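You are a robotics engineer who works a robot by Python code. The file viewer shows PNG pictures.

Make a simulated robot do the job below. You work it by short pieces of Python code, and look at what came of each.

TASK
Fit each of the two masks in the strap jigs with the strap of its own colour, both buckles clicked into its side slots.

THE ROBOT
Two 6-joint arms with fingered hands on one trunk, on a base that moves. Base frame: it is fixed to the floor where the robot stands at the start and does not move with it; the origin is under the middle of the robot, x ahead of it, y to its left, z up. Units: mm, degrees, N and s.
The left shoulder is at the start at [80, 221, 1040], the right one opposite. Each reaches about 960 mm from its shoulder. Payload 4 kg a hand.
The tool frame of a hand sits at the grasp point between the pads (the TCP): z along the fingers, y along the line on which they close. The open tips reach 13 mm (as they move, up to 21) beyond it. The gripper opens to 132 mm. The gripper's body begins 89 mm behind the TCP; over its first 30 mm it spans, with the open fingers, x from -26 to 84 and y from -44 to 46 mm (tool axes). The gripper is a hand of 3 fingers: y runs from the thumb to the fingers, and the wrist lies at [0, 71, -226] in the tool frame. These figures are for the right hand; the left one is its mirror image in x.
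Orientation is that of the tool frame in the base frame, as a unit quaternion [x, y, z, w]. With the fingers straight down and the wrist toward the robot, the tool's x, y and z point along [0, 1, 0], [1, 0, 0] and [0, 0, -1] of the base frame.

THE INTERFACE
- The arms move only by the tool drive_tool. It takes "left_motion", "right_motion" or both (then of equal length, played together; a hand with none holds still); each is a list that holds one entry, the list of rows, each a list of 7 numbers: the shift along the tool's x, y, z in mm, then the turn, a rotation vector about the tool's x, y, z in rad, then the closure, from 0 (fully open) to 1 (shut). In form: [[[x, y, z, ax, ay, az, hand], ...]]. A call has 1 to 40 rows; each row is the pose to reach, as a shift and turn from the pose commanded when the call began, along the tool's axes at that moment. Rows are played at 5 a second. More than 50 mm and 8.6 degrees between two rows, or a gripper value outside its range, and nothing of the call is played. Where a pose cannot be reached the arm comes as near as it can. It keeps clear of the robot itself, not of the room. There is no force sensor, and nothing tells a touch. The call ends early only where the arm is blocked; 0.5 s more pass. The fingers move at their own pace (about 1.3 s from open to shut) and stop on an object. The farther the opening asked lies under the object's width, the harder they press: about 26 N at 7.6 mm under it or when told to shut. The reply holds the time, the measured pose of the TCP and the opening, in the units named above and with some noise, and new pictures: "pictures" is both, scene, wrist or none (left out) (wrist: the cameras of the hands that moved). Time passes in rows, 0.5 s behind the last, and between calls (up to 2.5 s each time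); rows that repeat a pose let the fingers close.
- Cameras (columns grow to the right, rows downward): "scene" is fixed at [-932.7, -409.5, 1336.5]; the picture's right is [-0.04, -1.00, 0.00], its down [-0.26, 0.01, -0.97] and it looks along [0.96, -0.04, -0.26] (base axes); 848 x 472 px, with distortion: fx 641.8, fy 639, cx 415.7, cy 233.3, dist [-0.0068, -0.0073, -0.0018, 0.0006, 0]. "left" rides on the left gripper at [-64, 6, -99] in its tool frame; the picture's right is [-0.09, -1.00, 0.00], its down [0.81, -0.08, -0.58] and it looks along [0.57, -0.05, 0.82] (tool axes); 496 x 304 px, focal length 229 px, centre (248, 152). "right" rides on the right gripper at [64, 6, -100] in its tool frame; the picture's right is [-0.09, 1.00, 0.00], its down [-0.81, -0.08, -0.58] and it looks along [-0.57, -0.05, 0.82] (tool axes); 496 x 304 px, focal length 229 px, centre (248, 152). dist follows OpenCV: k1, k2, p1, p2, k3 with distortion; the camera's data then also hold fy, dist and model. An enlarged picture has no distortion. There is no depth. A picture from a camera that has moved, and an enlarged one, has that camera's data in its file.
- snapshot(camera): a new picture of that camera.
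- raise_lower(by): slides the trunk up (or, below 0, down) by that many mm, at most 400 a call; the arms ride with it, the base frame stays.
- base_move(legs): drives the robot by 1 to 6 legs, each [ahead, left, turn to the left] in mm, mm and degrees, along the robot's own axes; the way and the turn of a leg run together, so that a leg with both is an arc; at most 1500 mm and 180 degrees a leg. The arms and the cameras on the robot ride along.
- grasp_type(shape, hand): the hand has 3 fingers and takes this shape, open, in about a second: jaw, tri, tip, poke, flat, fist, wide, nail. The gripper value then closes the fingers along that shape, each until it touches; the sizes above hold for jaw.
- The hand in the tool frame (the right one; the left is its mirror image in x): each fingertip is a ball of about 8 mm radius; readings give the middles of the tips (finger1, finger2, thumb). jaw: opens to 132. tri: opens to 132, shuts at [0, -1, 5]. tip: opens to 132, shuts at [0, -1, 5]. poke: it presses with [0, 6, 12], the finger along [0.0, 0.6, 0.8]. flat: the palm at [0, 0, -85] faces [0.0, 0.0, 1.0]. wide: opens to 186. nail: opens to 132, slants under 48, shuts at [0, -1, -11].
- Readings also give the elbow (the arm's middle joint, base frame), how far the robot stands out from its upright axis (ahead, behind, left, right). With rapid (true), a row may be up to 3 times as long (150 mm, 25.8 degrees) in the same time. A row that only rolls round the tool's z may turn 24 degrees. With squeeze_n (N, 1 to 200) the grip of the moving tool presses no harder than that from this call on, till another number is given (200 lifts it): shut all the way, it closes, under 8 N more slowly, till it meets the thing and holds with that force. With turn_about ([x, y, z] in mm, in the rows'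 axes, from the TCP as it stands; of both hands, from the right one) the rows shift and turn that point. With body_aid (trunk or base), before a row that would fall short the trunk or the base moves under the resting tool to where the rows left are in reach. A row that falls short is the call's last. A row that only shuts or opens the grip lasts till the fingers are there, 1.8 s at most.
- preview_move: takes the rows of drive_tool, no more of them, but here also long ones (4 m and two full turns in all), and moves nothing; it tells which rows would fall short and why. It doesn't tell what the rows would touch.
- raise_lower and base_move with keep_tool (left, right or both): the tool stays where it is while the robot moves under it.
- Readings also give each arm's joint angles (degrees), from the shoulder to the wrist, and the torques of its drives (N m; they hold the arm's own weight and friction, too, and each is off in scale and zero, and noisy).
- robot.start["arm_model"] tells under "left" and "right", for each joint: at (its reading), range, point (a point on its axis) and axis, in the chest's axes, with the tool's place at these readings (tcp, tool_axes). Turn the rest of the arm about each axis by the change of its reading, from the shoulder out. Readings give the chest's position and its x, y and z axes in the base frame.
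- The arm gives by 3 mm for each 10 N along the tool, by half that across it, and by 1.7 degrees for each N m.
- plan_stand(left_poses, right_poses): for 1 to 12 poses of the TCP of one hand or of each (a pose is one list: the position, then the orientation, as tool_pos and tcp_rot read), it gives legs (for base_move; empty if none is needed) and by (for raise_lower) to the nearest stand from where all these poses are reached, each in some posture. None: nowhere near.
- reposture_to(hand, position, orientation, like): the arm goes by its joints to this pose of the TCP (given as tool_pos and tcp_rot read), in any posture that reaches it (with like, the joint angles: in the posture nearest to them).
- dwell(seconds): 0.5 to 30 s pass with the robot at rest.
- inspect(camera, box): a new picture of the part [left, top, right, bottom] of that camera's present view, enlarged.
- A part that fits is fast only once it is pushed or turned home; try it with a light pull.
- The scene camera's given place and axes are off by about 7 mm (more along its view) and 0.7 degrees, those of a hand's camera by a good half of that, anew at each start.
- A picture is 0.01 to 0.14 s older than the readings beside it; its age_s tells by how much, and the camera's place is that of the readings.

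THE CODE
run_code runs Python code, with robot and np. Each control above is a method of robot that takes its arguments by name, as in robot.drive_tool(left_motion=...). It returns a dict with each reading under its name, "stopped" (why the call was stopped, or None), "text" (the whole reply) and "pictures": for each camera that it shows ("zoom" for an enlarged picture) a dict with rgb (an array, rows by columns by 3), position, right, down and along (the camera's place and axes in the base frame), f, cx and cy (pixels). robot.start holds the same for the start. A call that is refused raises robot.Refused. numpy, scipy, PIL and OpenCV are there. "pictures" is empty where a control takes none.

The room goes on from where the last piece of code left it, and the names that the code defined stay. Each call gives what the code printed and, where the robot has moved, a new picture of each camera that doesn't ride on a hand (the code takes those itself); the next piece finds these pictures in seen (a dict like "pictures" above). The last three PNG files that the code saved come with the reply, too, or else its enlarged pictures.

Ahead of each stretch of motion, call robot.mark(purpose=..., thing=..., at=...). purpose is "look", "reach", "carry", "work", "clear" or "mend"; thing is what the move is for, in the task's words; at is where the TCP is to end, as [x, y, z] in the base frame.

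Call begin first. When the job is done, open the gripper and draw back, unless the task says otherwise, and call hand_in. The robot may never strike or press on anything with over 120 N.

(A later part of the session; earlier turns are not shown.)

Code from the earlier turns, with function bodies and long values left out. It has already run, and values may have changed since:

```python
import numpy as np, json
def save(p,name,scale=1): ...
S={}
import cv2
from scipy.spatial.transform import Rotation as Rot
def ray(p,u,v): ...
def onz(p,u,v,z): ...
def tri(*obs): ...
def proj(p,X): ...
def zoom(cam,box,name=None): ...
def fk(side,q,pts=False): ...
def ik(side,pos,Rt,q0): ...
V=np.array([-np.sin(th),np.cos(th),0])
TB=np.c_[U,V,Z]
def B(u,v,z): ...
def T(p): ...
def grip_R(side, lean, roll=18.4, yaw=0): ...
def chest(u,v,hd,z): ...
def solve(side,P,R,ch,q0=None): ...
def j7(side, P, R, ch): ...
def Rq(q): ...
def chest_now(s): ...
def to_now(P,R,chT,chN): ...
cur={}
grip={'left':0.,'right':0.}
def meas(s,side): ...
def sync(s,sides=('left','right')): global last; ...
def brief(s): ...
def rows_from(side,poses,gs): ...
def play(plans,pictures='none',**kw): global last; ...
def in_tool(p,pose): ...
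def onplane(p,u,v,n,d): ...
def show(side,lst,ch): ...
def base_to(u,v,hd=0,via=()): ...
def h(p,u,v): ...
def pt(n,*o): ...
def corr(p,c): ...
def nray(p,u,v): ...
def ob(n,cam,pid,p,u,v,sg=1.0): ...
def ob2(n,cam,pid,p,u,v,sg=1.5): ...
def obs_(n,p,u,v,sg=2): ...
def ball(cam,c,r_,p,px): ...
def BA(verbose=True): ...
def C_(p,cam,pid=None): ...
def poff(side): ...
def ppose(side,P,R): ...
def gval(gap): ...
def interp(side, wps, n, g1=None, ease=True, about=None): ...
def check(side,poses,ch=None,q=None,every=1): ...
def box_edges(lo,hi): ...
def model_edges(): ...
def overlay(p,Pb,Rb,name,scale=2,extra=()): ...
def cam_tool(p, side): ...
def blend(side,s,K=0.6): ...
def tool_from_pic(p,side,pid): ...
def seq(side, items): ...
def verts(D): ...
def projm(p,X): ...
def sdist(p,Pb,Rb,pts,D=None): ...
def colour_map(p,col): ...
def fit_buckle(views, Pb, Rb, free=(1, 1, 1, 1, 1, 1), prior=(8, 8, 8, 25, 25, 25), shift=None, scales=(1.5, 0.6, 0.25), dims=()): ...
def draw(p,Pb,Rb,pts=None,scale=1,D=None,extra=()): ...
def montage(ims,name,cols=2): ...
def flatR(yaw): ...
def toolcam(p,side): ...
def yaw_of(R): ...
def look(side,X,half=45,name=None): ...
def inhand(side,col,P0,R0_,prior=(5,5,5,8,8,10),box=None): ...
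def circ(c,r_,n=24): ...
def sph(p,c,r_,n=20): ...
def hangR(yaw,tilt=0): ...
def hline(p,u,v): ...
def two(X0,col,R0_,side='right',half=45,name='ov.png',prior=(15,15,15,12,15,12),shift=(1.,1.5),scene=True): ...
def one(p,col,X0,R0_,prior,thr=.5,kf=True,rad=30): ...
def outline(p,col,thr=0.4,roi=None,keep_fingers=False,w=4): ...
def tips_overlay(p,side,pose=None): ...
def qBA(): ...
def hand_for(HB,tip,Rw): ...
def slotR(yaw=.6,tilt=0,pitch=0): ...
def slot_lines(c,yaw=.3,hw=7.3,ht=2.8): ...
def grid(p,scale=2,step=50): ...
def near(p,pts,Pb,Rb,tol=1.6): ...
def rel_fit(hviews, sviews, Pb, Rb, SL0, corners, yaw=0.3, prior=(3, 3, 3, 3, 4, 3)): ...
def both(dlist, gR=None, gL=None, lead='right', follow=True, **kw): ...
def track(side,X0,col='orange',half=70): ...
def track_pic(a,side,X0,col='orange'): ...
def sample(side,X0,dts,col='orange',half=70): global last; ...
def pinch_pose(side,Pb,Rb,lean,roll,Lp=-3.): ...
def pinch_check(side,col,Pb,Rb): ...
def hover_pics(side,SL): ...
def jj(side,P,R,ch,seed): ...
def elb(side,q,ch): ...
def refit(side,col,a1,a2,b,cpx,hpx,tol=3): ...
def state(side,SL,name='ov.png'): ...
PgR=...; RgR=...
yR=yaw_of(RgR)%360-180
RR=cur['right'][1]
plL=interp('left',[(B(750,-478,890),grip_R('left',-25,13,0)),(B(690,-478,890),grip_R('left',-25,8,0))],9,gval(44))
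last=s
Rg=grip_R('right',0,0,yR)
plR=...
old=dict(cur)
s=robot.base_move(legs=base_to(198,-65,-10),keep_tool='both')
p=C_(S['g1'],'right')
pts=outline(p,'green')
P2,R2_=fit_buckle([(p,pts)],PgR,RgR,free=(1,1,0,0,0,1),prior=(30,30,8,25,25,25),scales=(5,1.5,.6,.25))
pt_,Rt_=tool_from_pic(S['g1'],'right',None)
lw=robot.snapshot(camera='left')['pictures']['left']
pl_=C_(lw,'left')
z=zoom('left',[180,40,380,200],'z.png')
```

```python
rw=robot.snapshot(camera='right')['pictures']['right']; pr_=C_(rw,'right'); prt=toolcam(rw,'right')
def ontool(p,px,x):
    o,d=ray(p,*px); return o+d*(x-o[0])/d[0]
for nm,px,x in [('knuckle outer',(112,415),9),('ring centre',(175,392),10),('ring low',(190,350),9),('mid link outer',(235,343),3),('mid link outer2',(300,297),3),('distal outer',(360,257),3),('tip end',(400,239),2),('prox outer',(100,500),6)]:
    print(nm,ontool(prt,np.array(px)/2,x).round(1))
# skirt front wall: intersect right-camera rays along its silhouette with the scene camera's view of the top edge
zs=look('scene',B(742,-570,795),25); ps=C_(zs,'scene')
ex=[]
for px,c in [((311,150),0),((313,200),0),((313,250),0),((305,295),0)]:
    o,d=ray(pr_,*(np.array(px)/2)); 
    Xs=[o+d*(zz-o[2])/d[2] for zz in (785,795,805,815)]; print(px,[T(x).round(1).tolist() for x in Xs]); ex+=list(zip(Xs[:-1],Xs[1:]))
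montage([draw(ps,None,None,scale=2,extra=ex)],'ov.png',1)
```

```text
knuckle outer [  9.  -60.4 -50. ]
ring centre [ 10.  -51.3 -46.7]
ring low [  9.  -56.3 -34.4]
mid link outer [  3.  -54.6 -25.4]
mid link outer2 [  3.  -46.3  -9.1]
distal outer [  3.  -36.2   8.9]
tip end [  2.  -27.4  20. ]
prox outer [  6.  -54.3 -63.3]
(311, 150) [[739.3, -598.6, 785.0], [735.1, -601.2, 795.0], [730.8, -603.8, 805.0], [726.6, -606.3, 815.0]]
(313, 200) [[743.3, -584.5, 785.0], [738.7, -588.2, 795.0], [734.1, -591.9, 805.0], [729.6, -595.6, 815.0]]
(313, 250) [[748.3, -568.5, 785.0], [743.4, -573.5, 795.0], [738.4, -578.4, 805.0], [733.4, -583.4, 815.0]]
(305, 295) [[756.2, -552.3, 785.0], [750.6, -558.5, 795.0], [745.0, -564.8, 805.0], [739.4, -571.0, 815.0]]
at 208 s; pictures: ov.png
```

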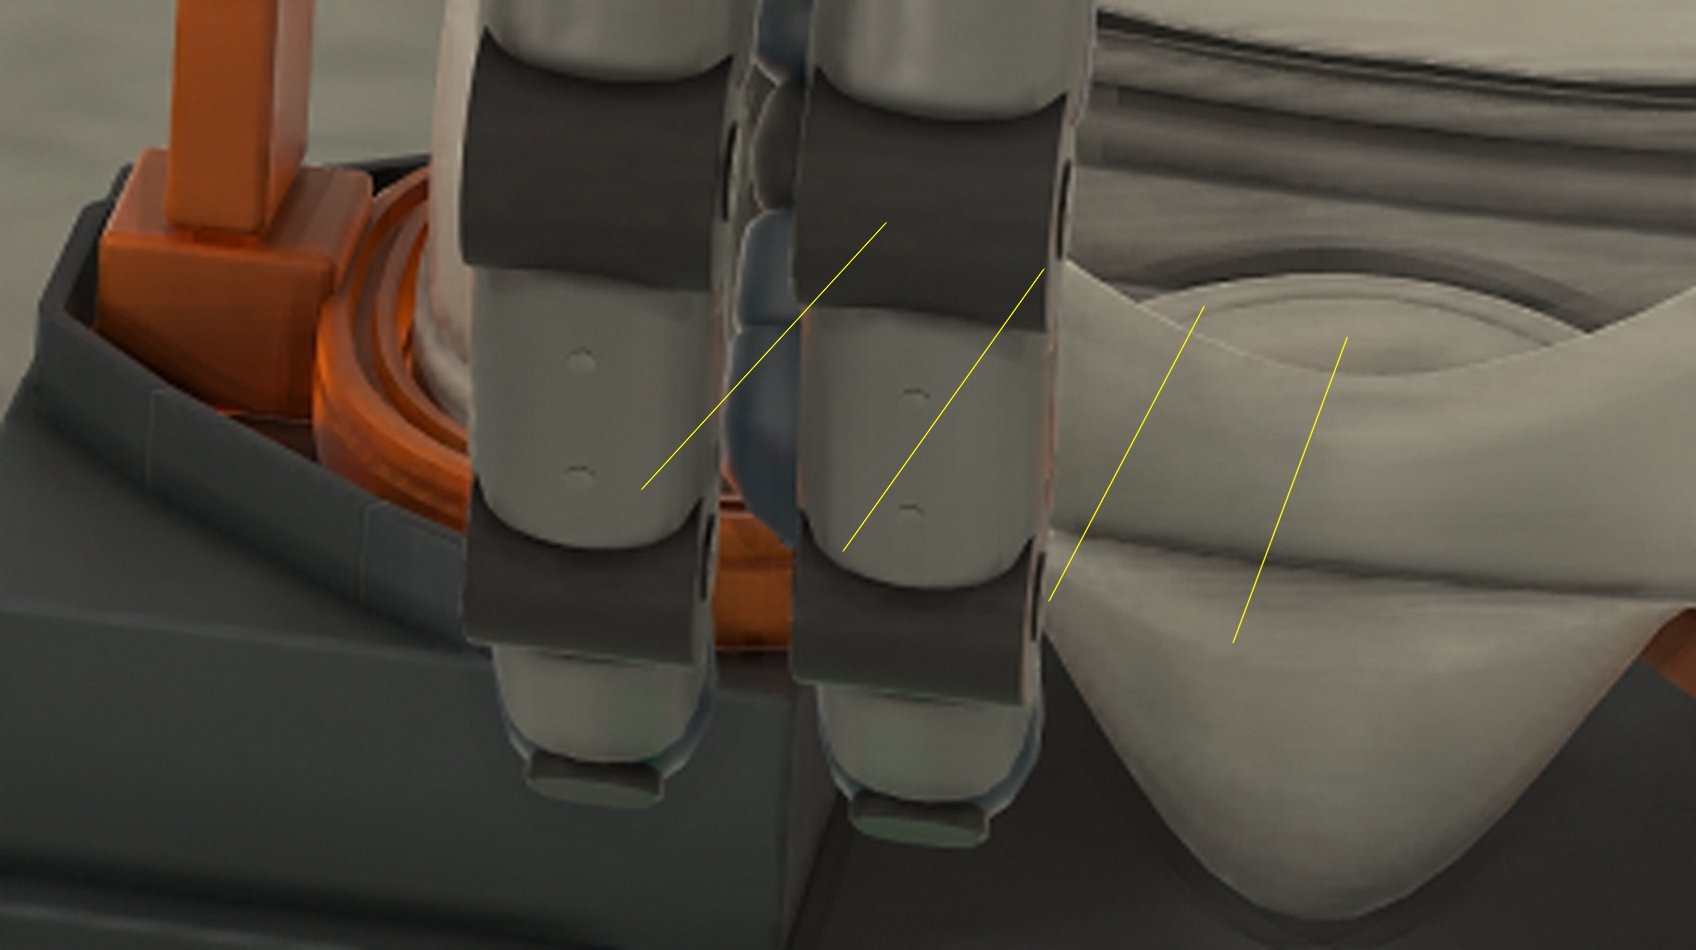

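```python
p0=T(cur['right'][0]); Rg=grip_R('right',0,0,1.2); vv=p0[1]+3.3+1.5
Ps=[B(u,v,z) for u,v,z in [(684,p0[1]+1,808),(673,p0[1]+2,804),(662,vv-1,798),(655,vv,790),(654,vv,780),(654,vv,771),(654,vv,765.5),(654,vv,763.6)]]
gs=[gval(g) for g in (46,66,86,100,100,100,100,100)]
for i in range(1,10):
    x=i/9; Ps.append(B(654+14*x,vv,763.6)); gs.append(gval(100-72*x))
check('right',[(p,Rg) for p in Ps])
robot.mark(purpose='reach',thing='green strap, right buckle',at=Ps[-1].tolist())
s=play({'right':([(p,Rg) for p in Ps],gs)}); brief(s)
Rb1R=Rg.T@flatR(181.2); print(Rb1R.round(2))
P,R,im=inhand('right','green',[0,-3.5,10],Rb1R,box=[170,82,320,174],prior=(6,6,1.5,2,2,20))
montage([im,look('scene',B(672,-568,760),25)['rgb']],'ov.png')
```

```text
right q min [ 26.   9.  87.  24. -72. 136.   0.] max [ 28.  13.  93.  26. -66. 141.   0.] end [ 27.  10.  87.  26. -66. 137.   0.]
right err [-0.18 -0.11  1.6 ] 0.16 deg
left uvz [ 688.01 -479.32  891.3 ] gap 44.2 q [-49.6, 36.2, 0.0, 64.2, -23.8, -57.0, -114.2] tips [[-12.6, 28.9, 5.6], [11.4, 30.2, 5.3], [1.0, -31.3, 4.6]]
right uvz [ 667.82 -566.83  765.2 ] gap 21.0 q [27.4, 10.2, 0.0, 87.2, 26.0, -66.4, 137.4] tips [[12.1, 16.2, 3.4], [-11.5, 12.4, 2.0], [0.5, -9.7, -0.6]]
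t 212.1 stopped None base [158.9, -129.3, -31.3] chest [164.1, -133.0, 1348.5]
[[-0.  1.  0.]
 [ 1.  0.  0.]
 [ 0.  0. -1.]]
fit inl ['18/154 rms 0.21'] sd [0.18 0.48 0.92 1.76 1.91 0.61] shifts [0. 0.]
in hand [ 1.26 -2.28  8.81] [-0.63 -0.06 -7.45]
at 212 s; pictures: scene, ov.png
```

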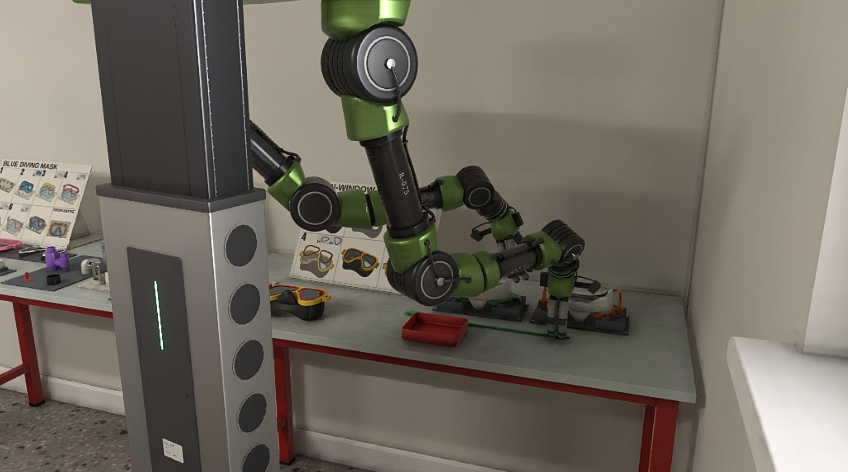

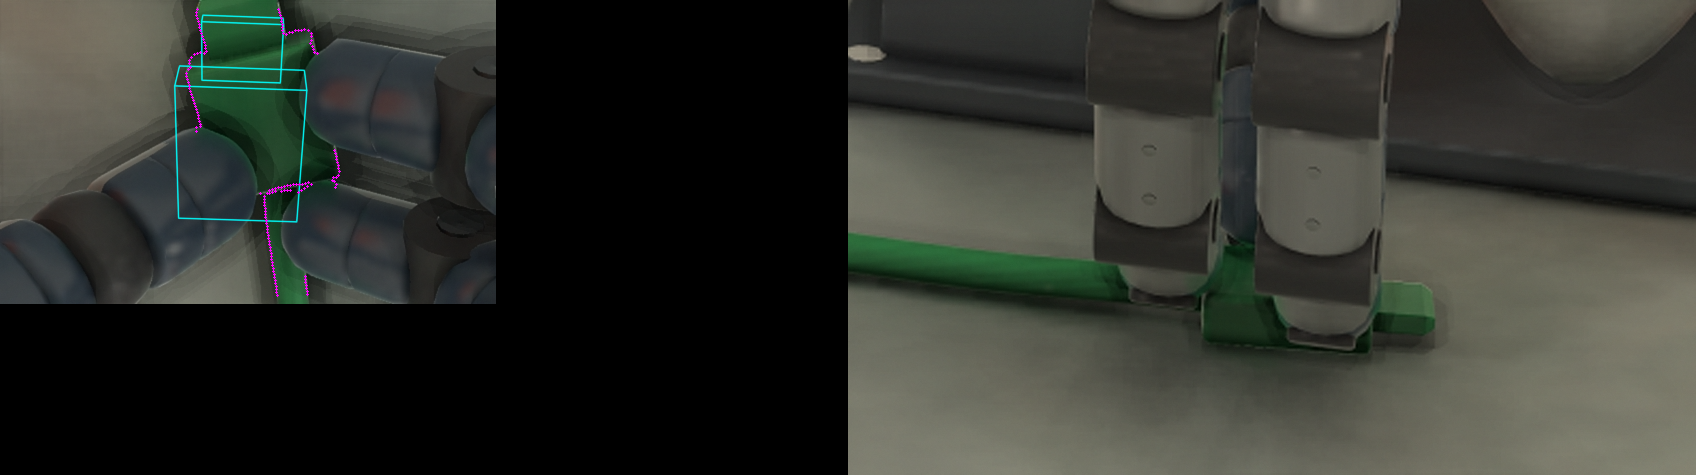

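```python
r_=robot.snapshot(camera='right'); print(r_['text'][:900])
P,R,im=inhand('right','green',[5,1,10],Rb1R@Rot.from_euler('z',7,degrees=True).as_matrix(),box=[170,70,320,162],prior=(6,6,1.5,2,2,20))
montage([im,look('scene',B(672,-568,760),25)['rgb'],look('left',B(672,-568,760),50)['rgb']],'ov.png')
```

```text
taken
fit inl ['131/166 rms 0.13'] sd [0.07 0.19 0.45 0.92 1.1  0.26] shifts [ 0. -0.]
in hand [ 4.49  2.25 11.57] [-1.02  0.5   1.2 ]
at 212 s; pictures: ov.png
```

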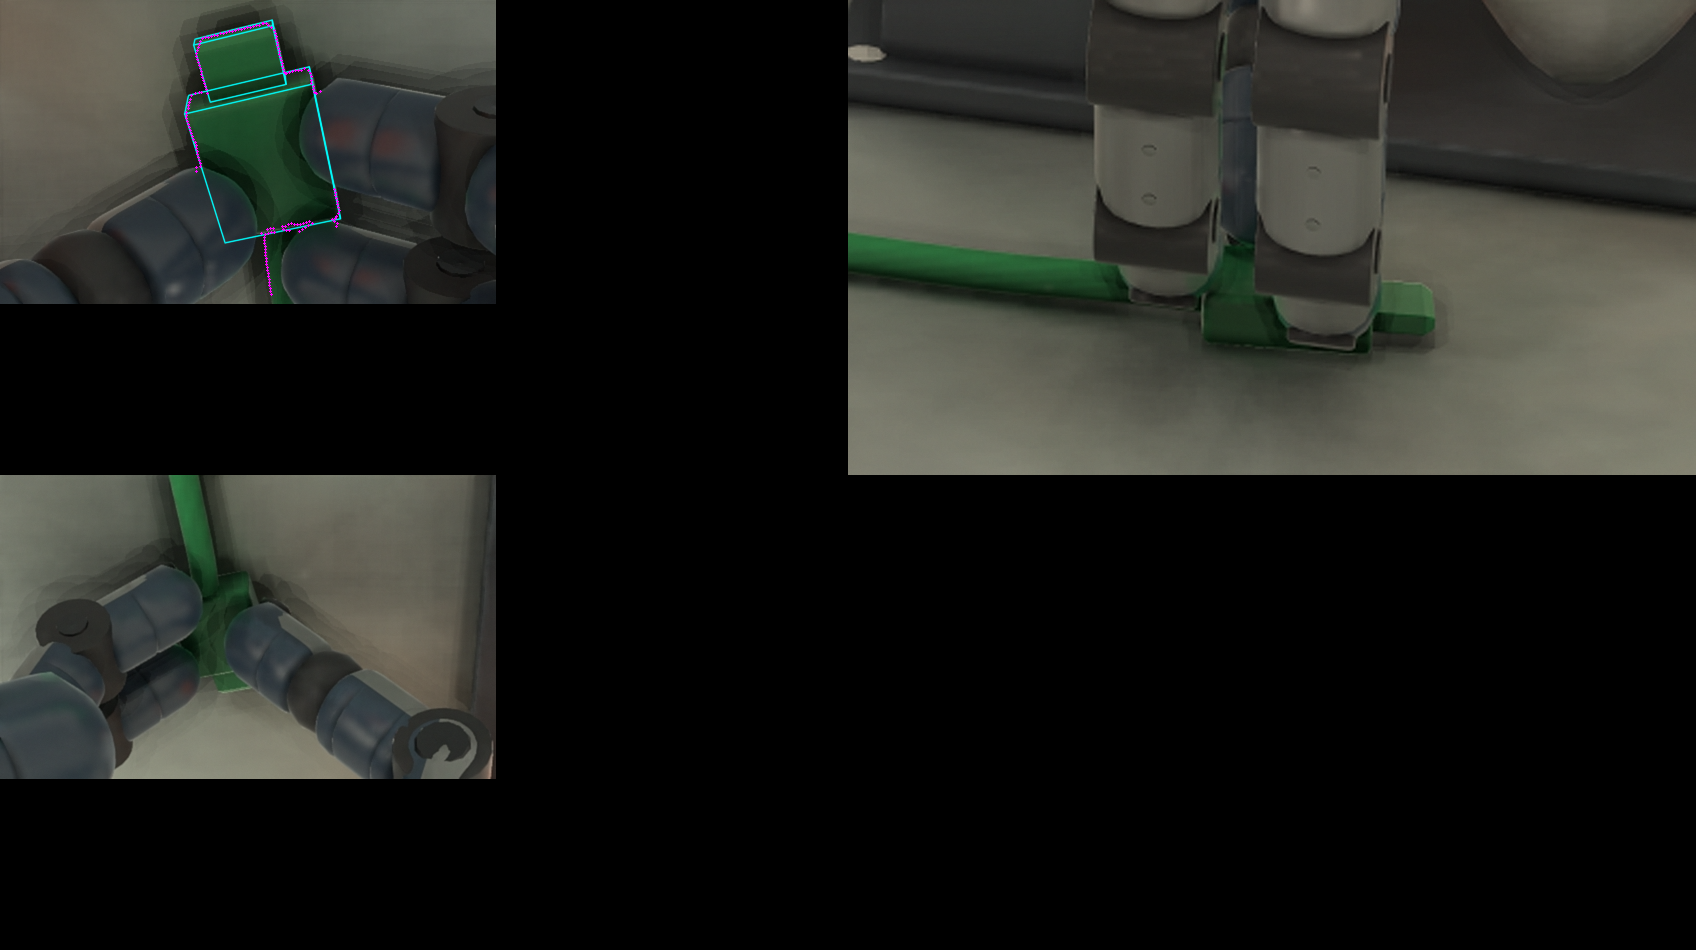

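```python
p0,R0_=cur['right']; Pw=p0+R0_@np.array([P[0],P[1],0]); yb=yaw_of(R0_@R)%360-180; print(T(Pw),yb)
Rg=grip_R('right',0,0,yb)
robot.mark(purpose='reach',thing='green strap, right buckle',at=(Pw*[1,1,0]+[0,0,760.3]).tolist())
poses=[(p0+[0,0,4],R0_),(p0+[0,0,8],R0_),((p0+Pw)/2+[0,0,9],grip_R('right',0,0,(yb+1.2)/2)),(Pw+[0,0,8],Rg),(Pw+[0,0,6],Rg)]
s=play({'right':(poses,[gval(28),gval(28),gval(32),gval(32),gval(32)])}); brief(s)
P,R,im=inhand('right','green',[0,0,17],Rb1R,box=[170,70,320,162],prior=(6,6,1.5,2,2,20))
montage([im,look('scene',B(672,-568,760),25)['rgb']],'ov.png')
```

```text
[ 665.85 -571.27  763.6 ] 9.399893492157531
right err [-1.38  1.19 -0.4 ] 0.12 deg
left uvz [ 688.56 -480.72  890.1 ] gap 44.2 q [-49.6, 36.1, 0.0, 64.4, -23.8, -57.1, -114.2] tips [[-12.6, 28.9, 5.6], [11.4, 30.2, 5.3], [1.0, -31.3, 4.6]]
right uvz [ 664.47 -570.07  769.2 ] gap 32.5 q [28.9, 11.4, 0.0, 86.4, 30.3, -71.5, 128.6] tips [[12.1, 23.5, 4.9], [-11.9, 24.1, 4.7], [-0.3, -24.9, 3.5]]
t 213.5 stopped None base [158.9, -129.4, -31.3] chest [164.4, -134.1, 1348.2]
fit inl ['182/237 rms 0.09'] sd [0.06 0.18 0.36 0.75 0.94 0.26] shifts [0. 0.]
in hand [-0.05  0.13 15.39] [0.52 0.02 0.13]
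at 214 s; pictures: scene, ov.png
```

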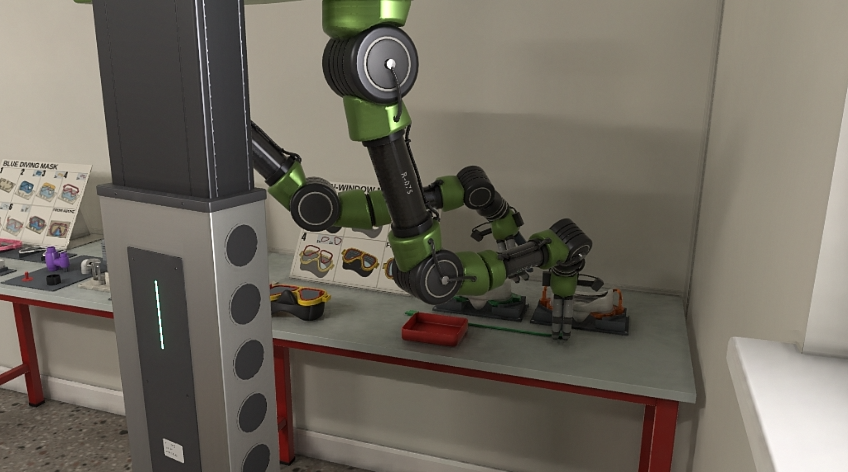

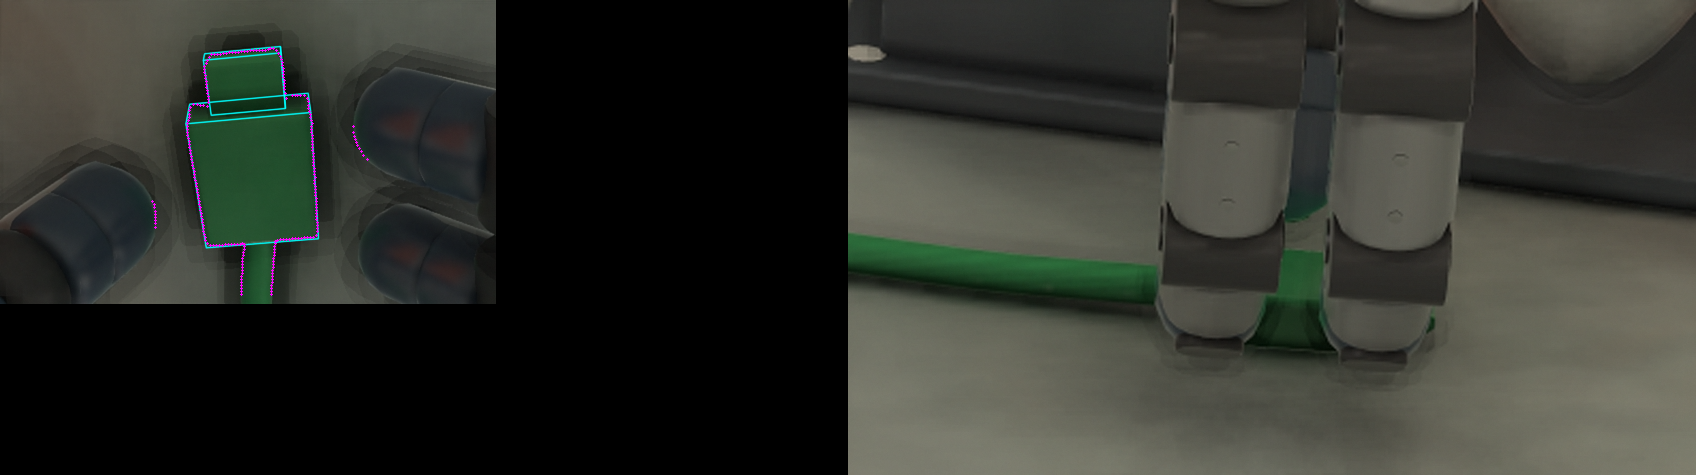

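```python
p0,Rg=cur['right']; tgt=p0+Rg@np.array([P[0],P[1]+.4,0])-[0,0,9]
blend('left',last,.6)
plL=interp('left',[(B(667,-452,835),grip_R('left',-22,0,0))],7,gval(44),about=[0,0,0]); check('left',plL[0]); check('left',[(B(667,-462,770),grip_R('left',-22,0,0))])
posR=[(p0+(tgt-p0)*x,Rg) for x in (.1,.3,.55,.8,1,1,1)]
s=play({'right':(posR,[gval(25)]*7),'left':plL}); brief(s)
P,R,im=inhand('right','green',[0,0,10],Rb1R,box=[170,70,320,162],prior=(6,6,3,2,2,20)); ims=[im]
if abs(P[0])<.8:
    s=play({'right':([(tgt,Rg)]*2,[1.,1.])},squeeze_n=6); print(s['time_s'],s['right_finger_gap'],s['right_fingertips'])
    P,R,im=inhand('right','green',P,Rb1R,box=[170,70,320,162],prior=(6,6,3,5,5,20)); ims.append(im)
    t0=T(tgt); top=B(t0[0]+1,t0[1]+14,845)
    robot.mark(purpose='carry',thing='green strap',at=top.tolist())
    s=play({'right':([(tgt+[0,0,z],Rg) for z in (5,11,18)],[1.]*3)}); print(s['time_s'],s['right_finger_gap'],s['right_fingertips'])
    P,R,im=inhand('right','green',P,Rb1R,box=[170,70,320,162],prior=(6,6,3,8,8,20)); ims.append(im)
    if s['right_finger_gap']>16 and P[2]<14 and abs(P[0])<2.5:
        s=play({'right':interp('right',[(top,grip_R('right',0,0,4))],7,about=[0,0,0])}); print(s['time_s'],s['right_finger_gap'],s['right_fingertips'])
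        P,R,im=inhand('right','green',P,Rb1R,box=[170,70,320,162],prior=(6,6,3,8,8,20)); ims.append(im)
montage(ims,'ov.png')
S['c1']=look('scene',B(667,-490,800),60,'c1.png'); S['c2']=robot.snapshot(camera='left')['pictures']['left']; save(S['c2'],'c2.png',2)
```

```text
left q min [ -51.   33.   62.  -29.  -60. -113.    0.] max [ -50.   36.   63.  -24.  -57. -104.    0.] end [ -51.   33.   62.  -29.  -60. -104.    0.]
left q min [-52.  37.  44. -35. -48. -94.   0.] max [-52.  37.  44. -35. -48. -94.   0.] end [-52.  37.  44. -35. -48. -94.   0.]
right err [-0.28  0.05  4.2 ] 0.03 deg
left err [-1.8  2.  -0.5] 0.44 deg
left uvz [ 665.2 -450.   834.5] gap 44.2 q [-51.1, 32.0, 0.0, 63.5, -29.3, -60.3, -103.8] tips [[-12.6, 28.9, 5.6], [11.4, 30.2, 5.3], [1.0, -31.3, 4.6]]
right uvz [ 665.03 -571.25  764.8 ] gap 25.3 q [28.9, 11.5, 0.0, 85.2, 30.6, -70.5, 128.0] tips [[11.8, 20.6, 5.3], [-12.3, 20.1, 4.5], [0.4, -21.0, 3.8]]
t 215.5 stopped None base [158.9, -129.3, -31.3] chest [164.5, -132.5, 1347.5]
fit inl ['192/262 rms 0.12'] sd [0.07 0.2  0.38 0.79 1.03 0.27] shifts [ 0. -0.]
in hand [-0.06  0.89 10.78] [-0.23 -0.04  0.09]
right err [ 0.65 -0.12  4.3 ] 0.26 deg
216.6 17.1 [[11.7, 16.0, 4.3], [-11.7, 14.8, 5.1], [-0.2, -17.8, 4.5]]
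fit inl ['148/194 rms 0.13'] sd [0.08 0.23 0.43 0.83 1.15 0.38] shifts [-0.  0.]
in hand [ 0.11 -0.99 10.46] [ 0.05 -0.92 -0.78]
right err [-2.05 -0.64 -0.9 ] 0.38 deg
217.7 18.0 [[12.1, 15.2, 5.0], [-11.7, 14.8, 5.1], [-0.2, -17.8, 4.5]]
fit inl ['142/179 rms 0.11'] sd [0.08 0.21 0.39 0.8  1.11 0.37] shifts [-0.  0.]
in hand [ 0.15 -1.1  10.3 ] [-0.6  -1.31 -0.68]
right err [-0.06 -0.27 -1.7 ] 0.33 deg
219.5 18.0 [[12.1, 15.2, 5.0], [-11.7, 14.8, 5.1], [-0.2, -17.8, 4.5]]
fit inl ['143/176 rms 0.10'] sd [0.09 0.2  0.39 0.85 1.19 0.41] shifts [ 0. -0.]
in hand [-0.04 -1.16 10.88] [-1.74 -1.49 -0.74]
at 220 s; pictures: scene, ov.png, c1.png, c2.png
```

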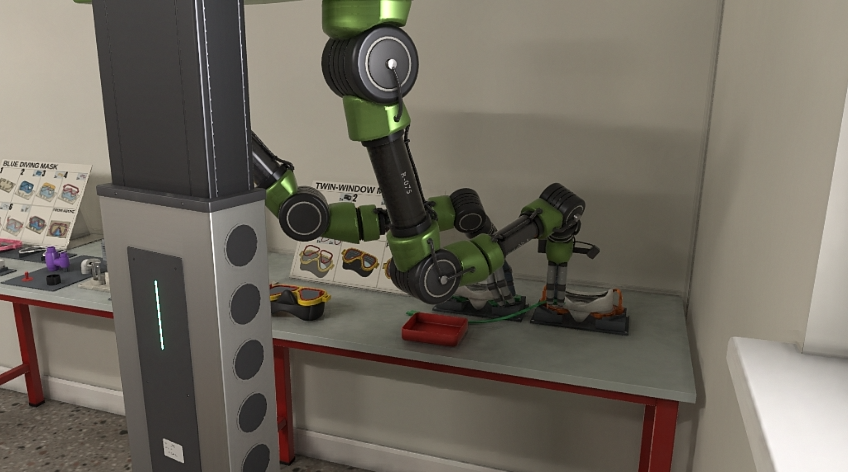

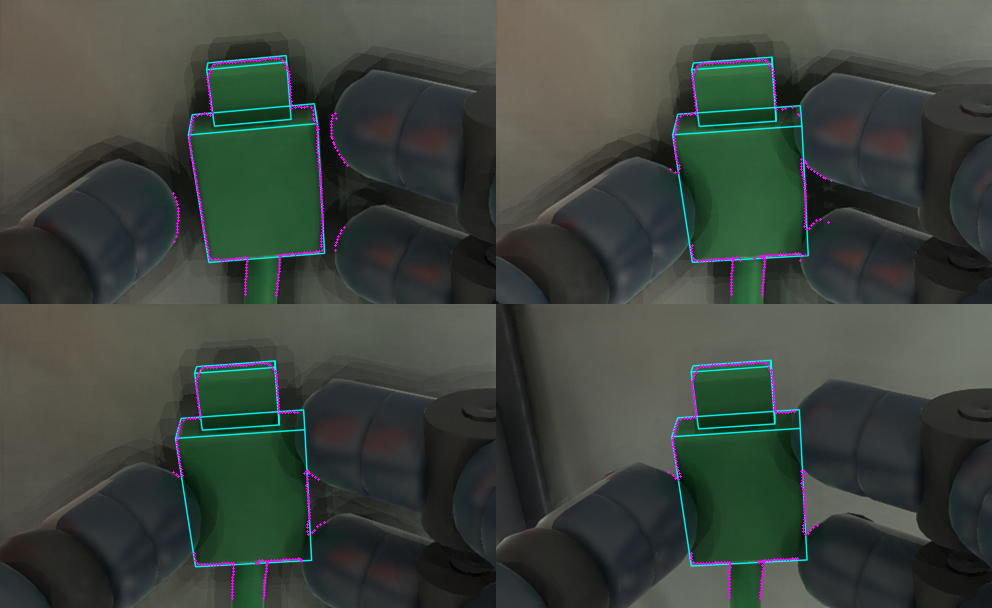

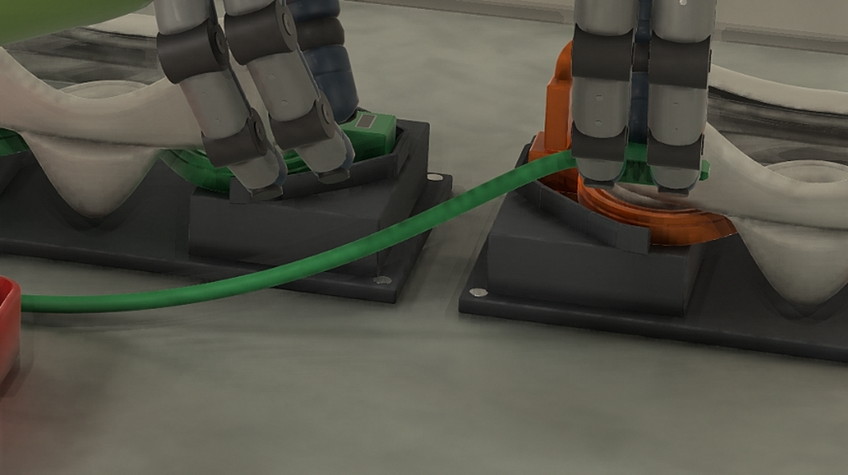

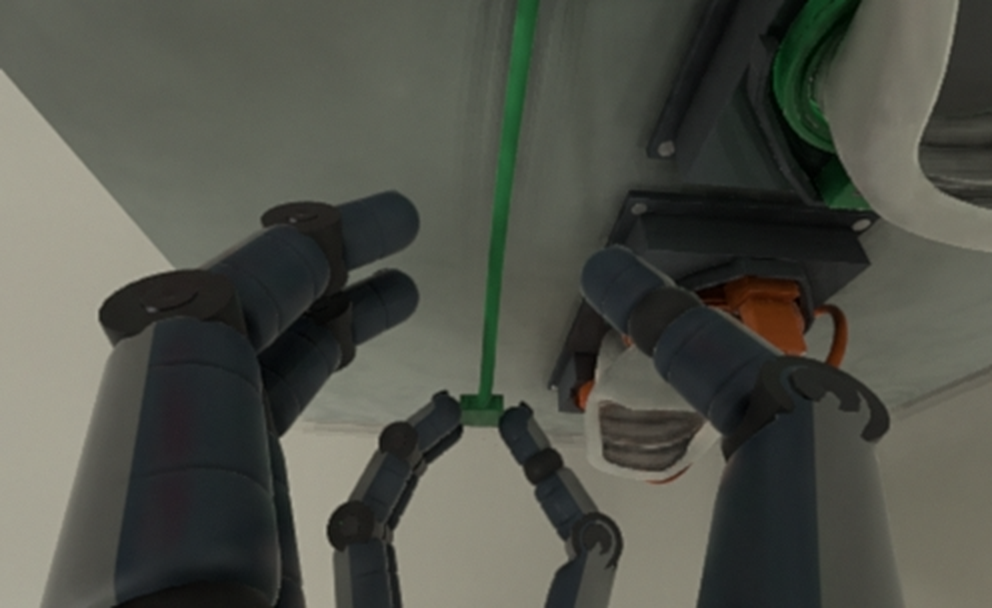

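```python
pc1=C_(S['c1'],'scene'); pc2=C_(S['c2'],'left')
pxs=[(572,158),(500,187),(430,218),(360,248),(290,272),(220,290),(150,302),(80,304),(20,304)]
# plane of the cord from the left camera
o1,d1=ray(pc2,528/2,5/2); o2,d2=ray(pc2,486/2,392/2); n=np.cross(d1,d2); n/=np.linalg.norm(n); print(TB.T@n)
Xc=[]
for px in pxs:
    o,d=ray(pc1,*px); Xc.append(o+d*((o1-o)@n)/(d@n))
Xc=np.array(Xc); sl=np.r_[0,np.cumsum(np.linalg.norm(np.diff(Xc,axis=0),axis=1))]
for x,l in zip(Xc,sl): print(T(x).round(1),round(l))
print('buckle',T(cur['right'][0]+cur['right'][1]@P), 'exit',T(cur['right'][0]+cur['right'][1]@(P+R@[0,-12,0])))
gl=look('scene',B(682,-225,755),30,'z.png')
```

```text
[-1.   -0.02 -0.06]
[ 669.3 -536.2  831.5] 0
[ 669.7 -513.8  818.6] 26
[ 670.1 -491.7  804.8] 52
[ 670.5 -469.3  791.1] 78
[ 670.8 -446.5  779.4] 104
[ 670.9 -423.3  769.7] 129
[ 670.9 -399.7  762.1] 154
[ 670.7 -375.8  758. ] 178
[ 670.5 -355.1  755.1] 199
buckle [ 667.46 -557.18  834.12] exit [ 666.79 -545.21  834.48]
at 220 s; pictures: z.png
```

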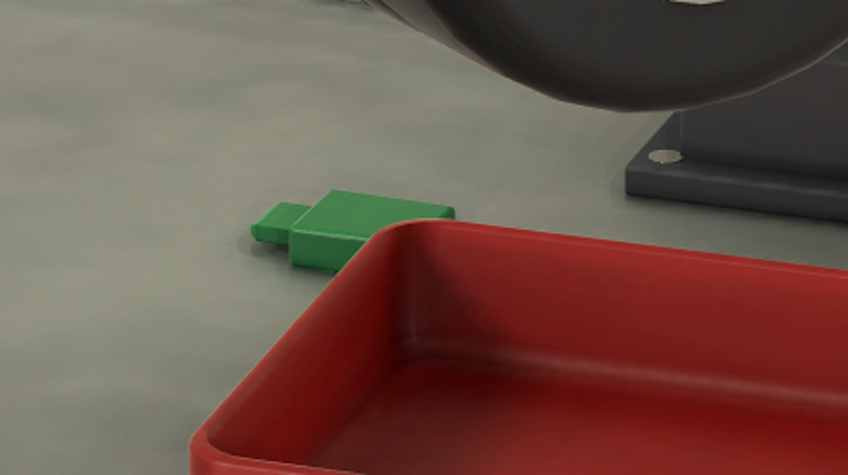

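```python
blend('left',last,.4); PhR,RhR=P.copy(),R.copy()
RL=grip_R('left',-22,0,0); ring0=B(669.5,-451.8,771.3)
robot.mark(purpose='reach',thing='green strap, cord',at=ring0.tolist())
pl=interp('left',[(ring0,RL)],6,gval(30),about=[0,0,0]); pl=(pl[0]+[(ring0,RL)],pl[1]+[1.])
s=play({'left':pl},squeeze_n=10); print(s['time_s'],s['left_finger_gap'],s['left_fingertips'],s['right_finger_gap'])
a0=look('left',ring0,90)
robot.mark(purpose='carry',thing='green strap',at=B(669,-362,854).tolist())
pl=interp('left',[(B(669.5,-440,776),grip_R('left',-23,0,0)),(B(669.5,-430,792),grip_R('left',-26,0,0))],4,about=[0,0,0])
s=play({'left':pl}); print(s['time_s'],s['left_finger_gap'],s['left_fingertips'],s['right_finger_gap'])
P,R,im=inhand('right','green',PhR,Rb1R,box=[170,70,320,162],prior=(6,6,3,8,8,20))
S['c1']=look('scene',B(667,-470,800),60); montage([S['c1']['rgb'],a0['rgb'],look('left',cur['left'][0],90)['rgb'],im],'ov.png')
```

```text
left err [1.12 0.58 1.8 ] 0.3 deg
222.9 0.3 [[-11.6, 1.8, 5.1], [12.3, 2.9, 4.5], [-0.3, -5.3, 3.1]] 18.0
left err [ 0.22 -0.21 -0.1 ] 0.21 deg
224.3 0.3 [[-11.6, 1.8, 5.1], [12.5, 1.6, 3.1], [-0.1, -5.3, 1.9]] 18.0
fit inl ['143/178 rms 0.10'] sd [0.06 0.25 0.49 1.02 0.91 0.25] shifts [ 0. -0.]
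in hand [-0.08 -1.16 10.94] [-1.99 -1.72 -0.72]
at 224 s; pictures: scene, ov.png
```

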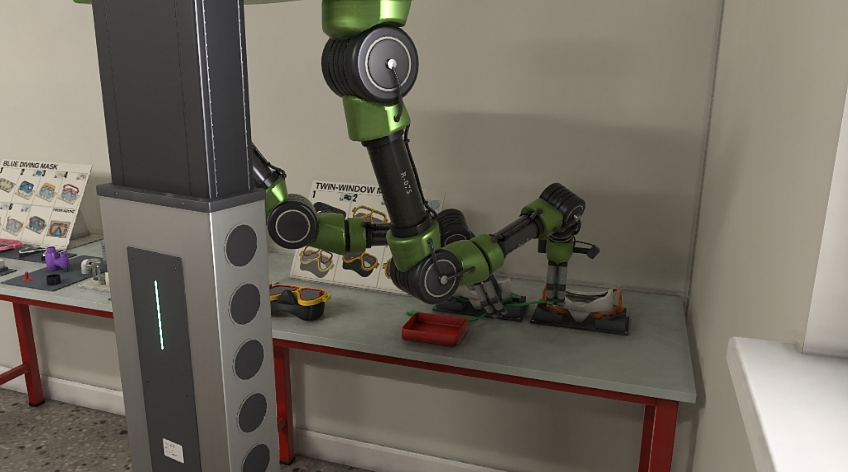

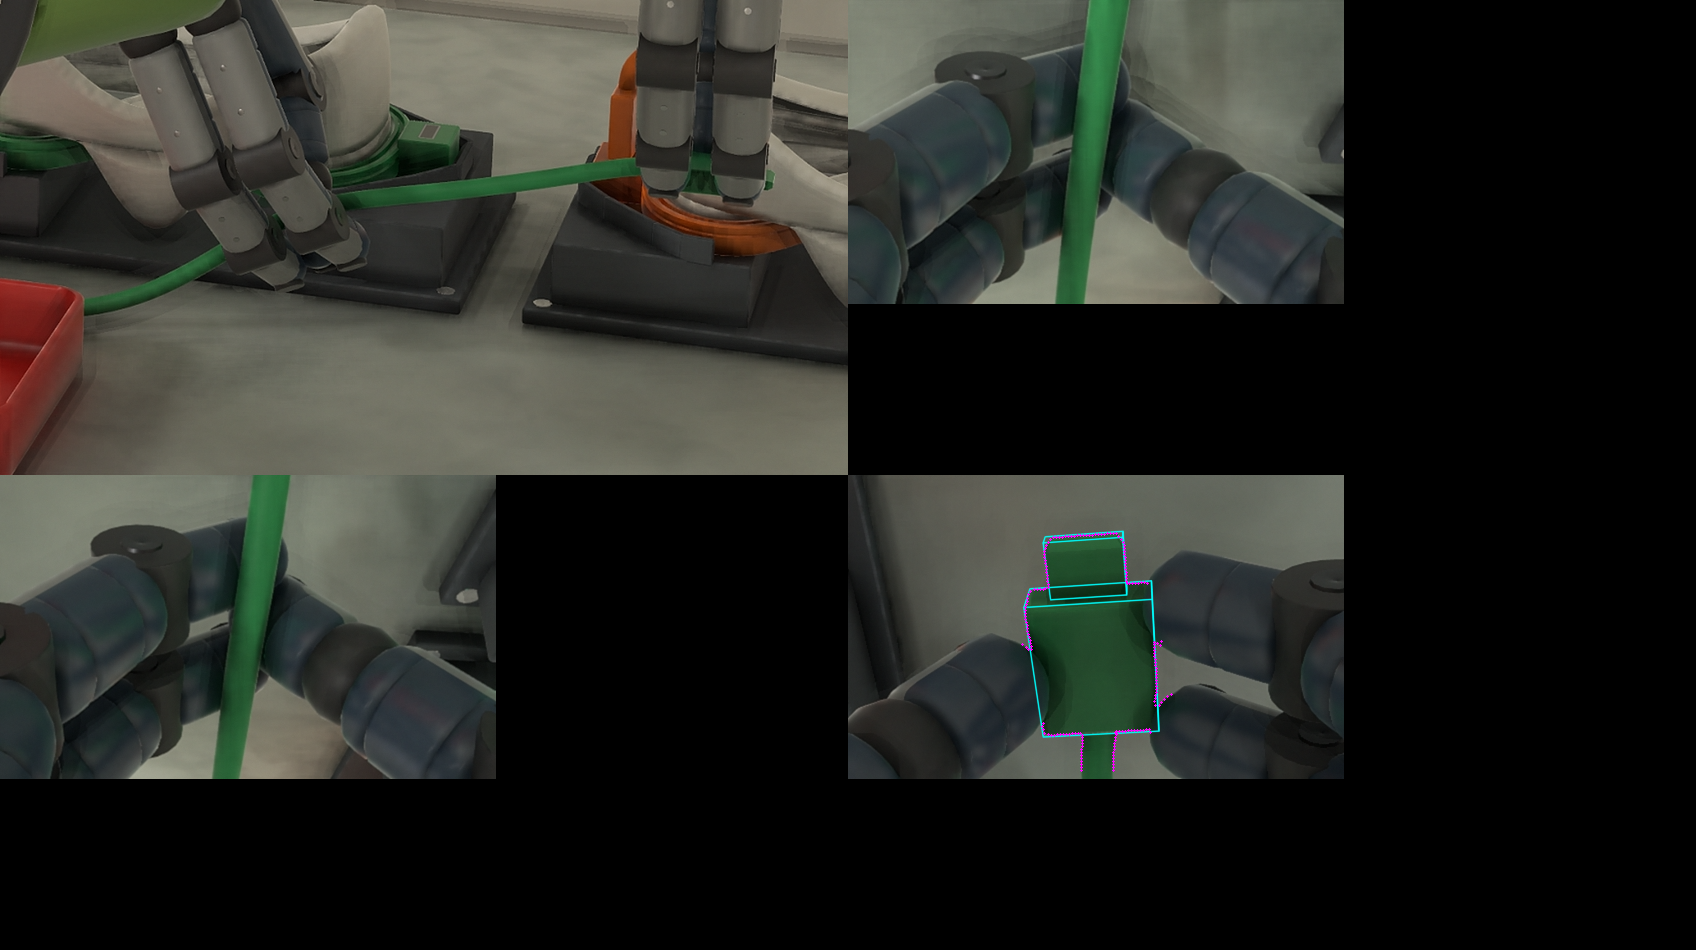

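```python
blend('left',last,.5); blend('right',last,.4)
wl=[(B(669.5,-415,812),grip_R('left',-31,0,0)),(B(669.5,-400,826),grip_R('left',-36,0,0)),(B(669.5,-394,830),grip_R('left',-38,0,0))]
wr=[(B(668,-532,822),grip_R('right',-8,0,3)),(B(668,-495,793),grip_R('right',-17,0,1)),(B(668,-462,774.5),grip_R('right',-24,0,0))]
plL=interp('left',wl,12,about=[0,0,0]); plR=interp('right',wr,12,about=[0,0,0])
print([int(np.linalg.norm((pl[0]-13*pl[1][:,2])-(pr[0]+pr[1]@(PhR+RhR@[0,-12,0])))) for pl,pr in zip(plL[0],plR[0])])
check('left',plL[0]); check('right',plR[0])
robot.mark(purpose='carry',thing='green strap: hang the right buckle from the left hand',at=plL[0][-1][0].tolist())
s=play({'left':plL,'right':plR}); print(s['time_s'],s['right_finger_gap'])
c0_=look('scene',B(667,-440,800),50)
Xh=B(669,-436,775); pp=pinch_pose('right',Xh,hangR(0),23,19.5); pre=(pp[0]-pp[1][:,2]*34,pp[1])
pr0=cur['right']; g40=gval(40)
posR=[pr0]*2+interp('right',[pre],14)[0]
zs=[830,830,834,839,844,848,852,855,857.5,859.5,861,862.5,864,865,866,867]; vs=[-394,-394,-398,-404,-409,-413]+[-415]*10
posL=[(B(669.5,v,z),cur['left'][1]) for v,z in zip(vs,zs)]
check('right',posR); check('left',posL)
robot.mark(purpose='reach',thing='green strap, hanging right buckle',at=pp[0].tolist())
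s=play({'left':(posL,[1.]*16),'right':(posR,[g40]*16)}); brief(s); blend('left',s,.5); blend('right',s,.5)
b=look('scene',B(667,-440,800),50); a=look('right',Xh,75)
montage([c0_['rgb'],b['rgb'],a['rgb']],'ov.png')
```

```text
[120, 115, 109, 103, 98, 94, 92, 92, 92, 92, 92, 93]
left q min [ -49.   16.   63.  -29.  -52. -105.    0.] max [ -44.   27.   82.  -20.  -48. -101.    0.] end [ -44.   16.   82.  -20.  -48. -105.    0.]
right q min [ 26.   9.  87.  26. -79. 142.   0.] max [ 27.  11.  98.  41. -74. 149.   0.] end [ 26.   9.  87.  41. -74. 149.   0.]
left err [-0.28 -0.77  0.6 ] 0.22 deg
right err [-0.99 -0.07  0.  ] 0.21 deg
227.1 18.0
right q min [ 26.   9.  87.  41. -85. 134.   0.] max [ 27.  11.  89.  50. -74. 149.   0.] end [ 27.  11.  89.  50. -85. 134.   0.]
left q min [ -46.   16.   81.  -20.  -53. -105.    0.] max [ -44.   19.   83.  -20.  -48. -104.    0.] end [ -46.   19.   83.  -20.  -53. -105.    0.]
left err [1.17 1.37 0.4 ] 0.22 deg
right err [0.11 0.64 0.65] 0.19 deg
left uvz [ 670.67 -413.63  867.4 ] gap 0.3 q [-46.0, 19.2, 0.0, 83.7, -19.9, -53.4, -105.0] tips [[-11.6, 1.8, 5.1], [12.5, 1.6, 3.1], [-0.1, -5.3, 1.9]]
right uvz [ 671.12 -455.53  811.7 ] gap 40.5 q [26.6, 10.9, 0.0, 89.5, 49.6, -85.5, 134.6] tips [[12.1, 27.8, 4.2], [-11.8, 28.0, 4.7], [-0.3, -27.7, 4.4]]
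t 231.6 stopped None base [158.9, -129.3, -31.3] chest [165.6, -134.7, 1349.3]
at 232 s; pictures: scene, ov.png
```

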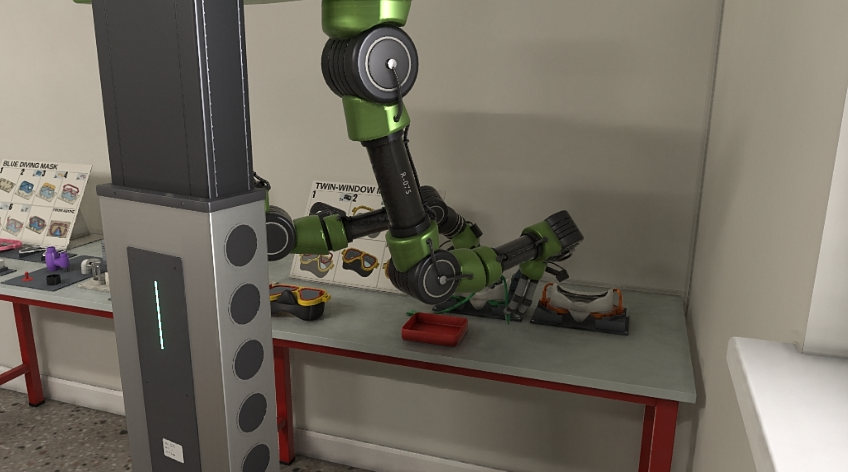

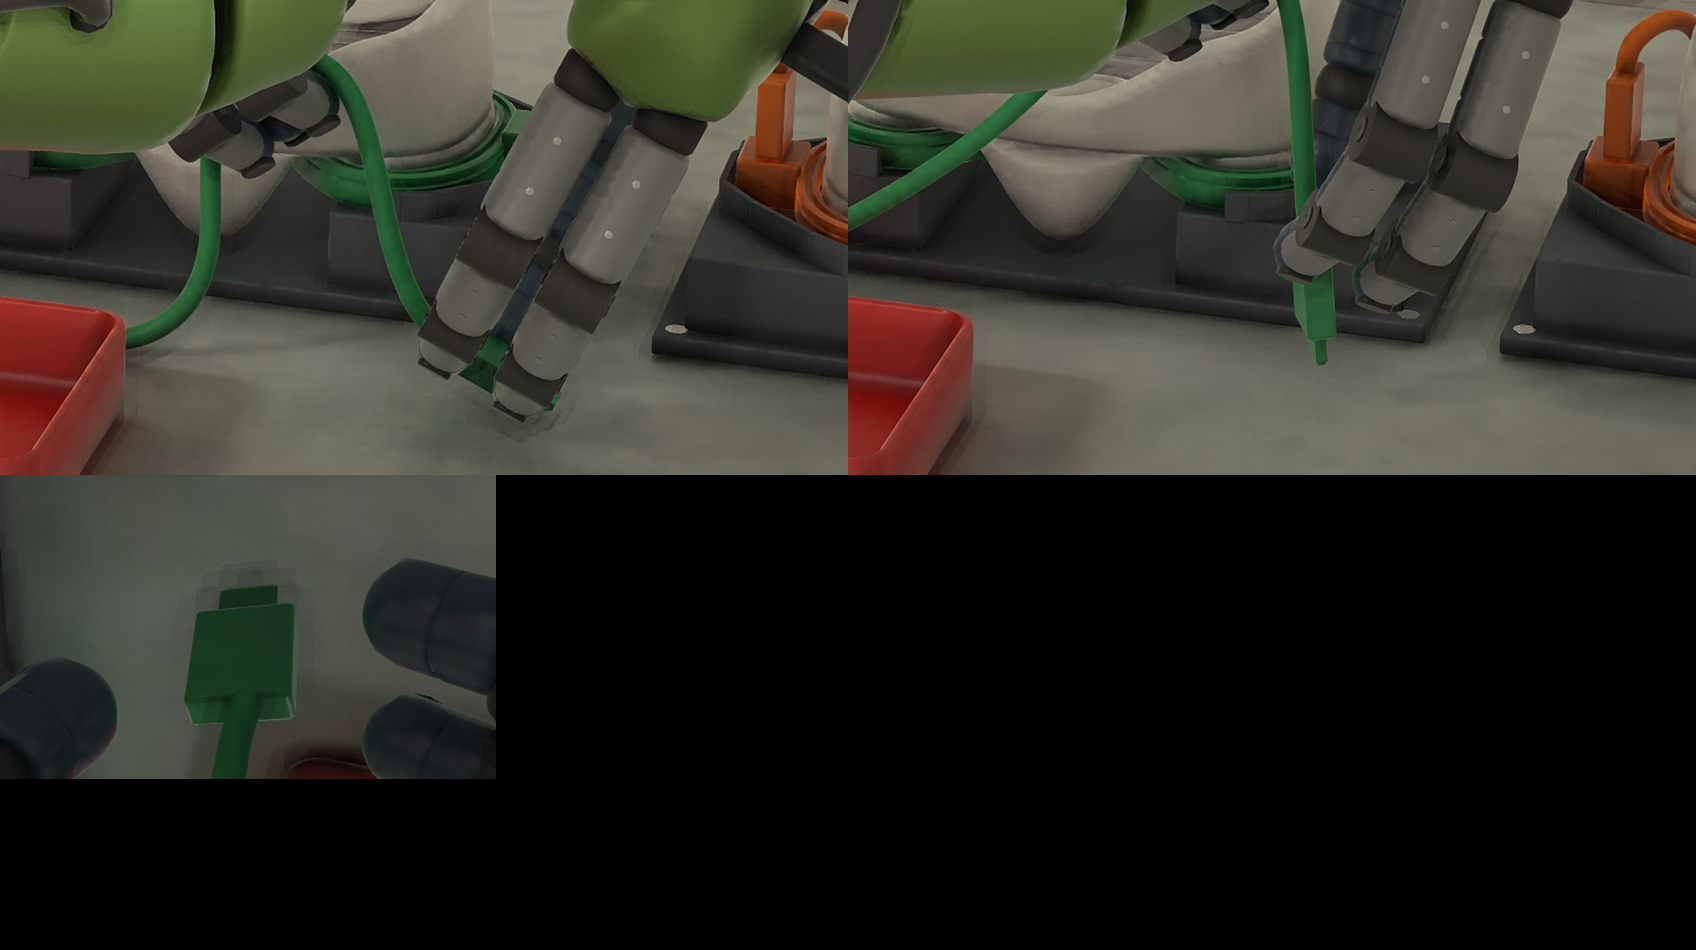

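```python
def hang_fit(side,X0,R0_,col='green',prior=(15,15,15,12,15,12)):
    b=look('scene',X0,20); a=look(side,X0,60)
    pa,pb=C_(a,side),C_(b,'scene'); vs=[]
    for p in (pa,pb):
        pts=outline(p,col,thr=.35,keep_fingers=(p is pb)); k=p['f']/((X0-p['position'])@p['along'])
        vs.append((p,pts[np.linalg.norm(pts-proj(p,X0+R0_@[0,6,0]),axis=1)<24*k]))
    Pb,Rb=fit_buckle(vs,X0,R0_,prior=prior,shift=[1.,1.],scales=(6,3,1.5,.6,.25))
    print('buckle',T(Pb),'tip z',(Pb+Rb@[0,21,0])[2].round(1),'yaw',round(yaw_of(Rb),1),'L',TB.T@Rb[:,1]*57.3,'ages',a['age_s'],b['age_s'])
    ims=[draw(p,Pb+sh,Rb,pts) for (p,pts),sh in zip(vs,fit_buckle.shifts)]
    pt_,Rt_=tool_from_pic(a,side,None); Ph=Rt_.T@(Pb+fit_buckle.shifts[0]-pt_); Rh=Rt_.T@Rb
    return Pb,Rb,Ph,Rh,ims
Pb,Rb,Ph,Rh,ims=hang_fit('right',B(669,-447,776),hangR(0))
last=robot.dwell(seconds=0.5)
Pb,Rb,Ph,Rh,ims2=hang_fit('right',Pb,Rb)
montage(ims+ims2,'ov.png')
```

```text
fit inl ['90/133 rms 0.13', '60/169 rms 0.19'] sd [0.96 0.71 0.54 0.37 0.42 0.31] shifts [-1.4   3.68  2.86  2.79]
buckle [ 669.83 -443.52  787.49] tip z 766.7 yaw 5.7 L [  2.68  -7.48 -56.75] ages 0.03 0.04
fit inl ['120/236 rms 0.18', '72/231 rms 0.21'] sd [0.95 0.73 0.55 0.29 0.71 0.3 ] shifts [-0.35 -0.6  -2.34  0.79]
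buckle [ 668.25 -444.21  787.59] tip z 766.7 yaw 8.7 L [  0.78  -5.72 -57.01] ages 0.028 0.018
at 240 s; pictures: scene, ov.png
```

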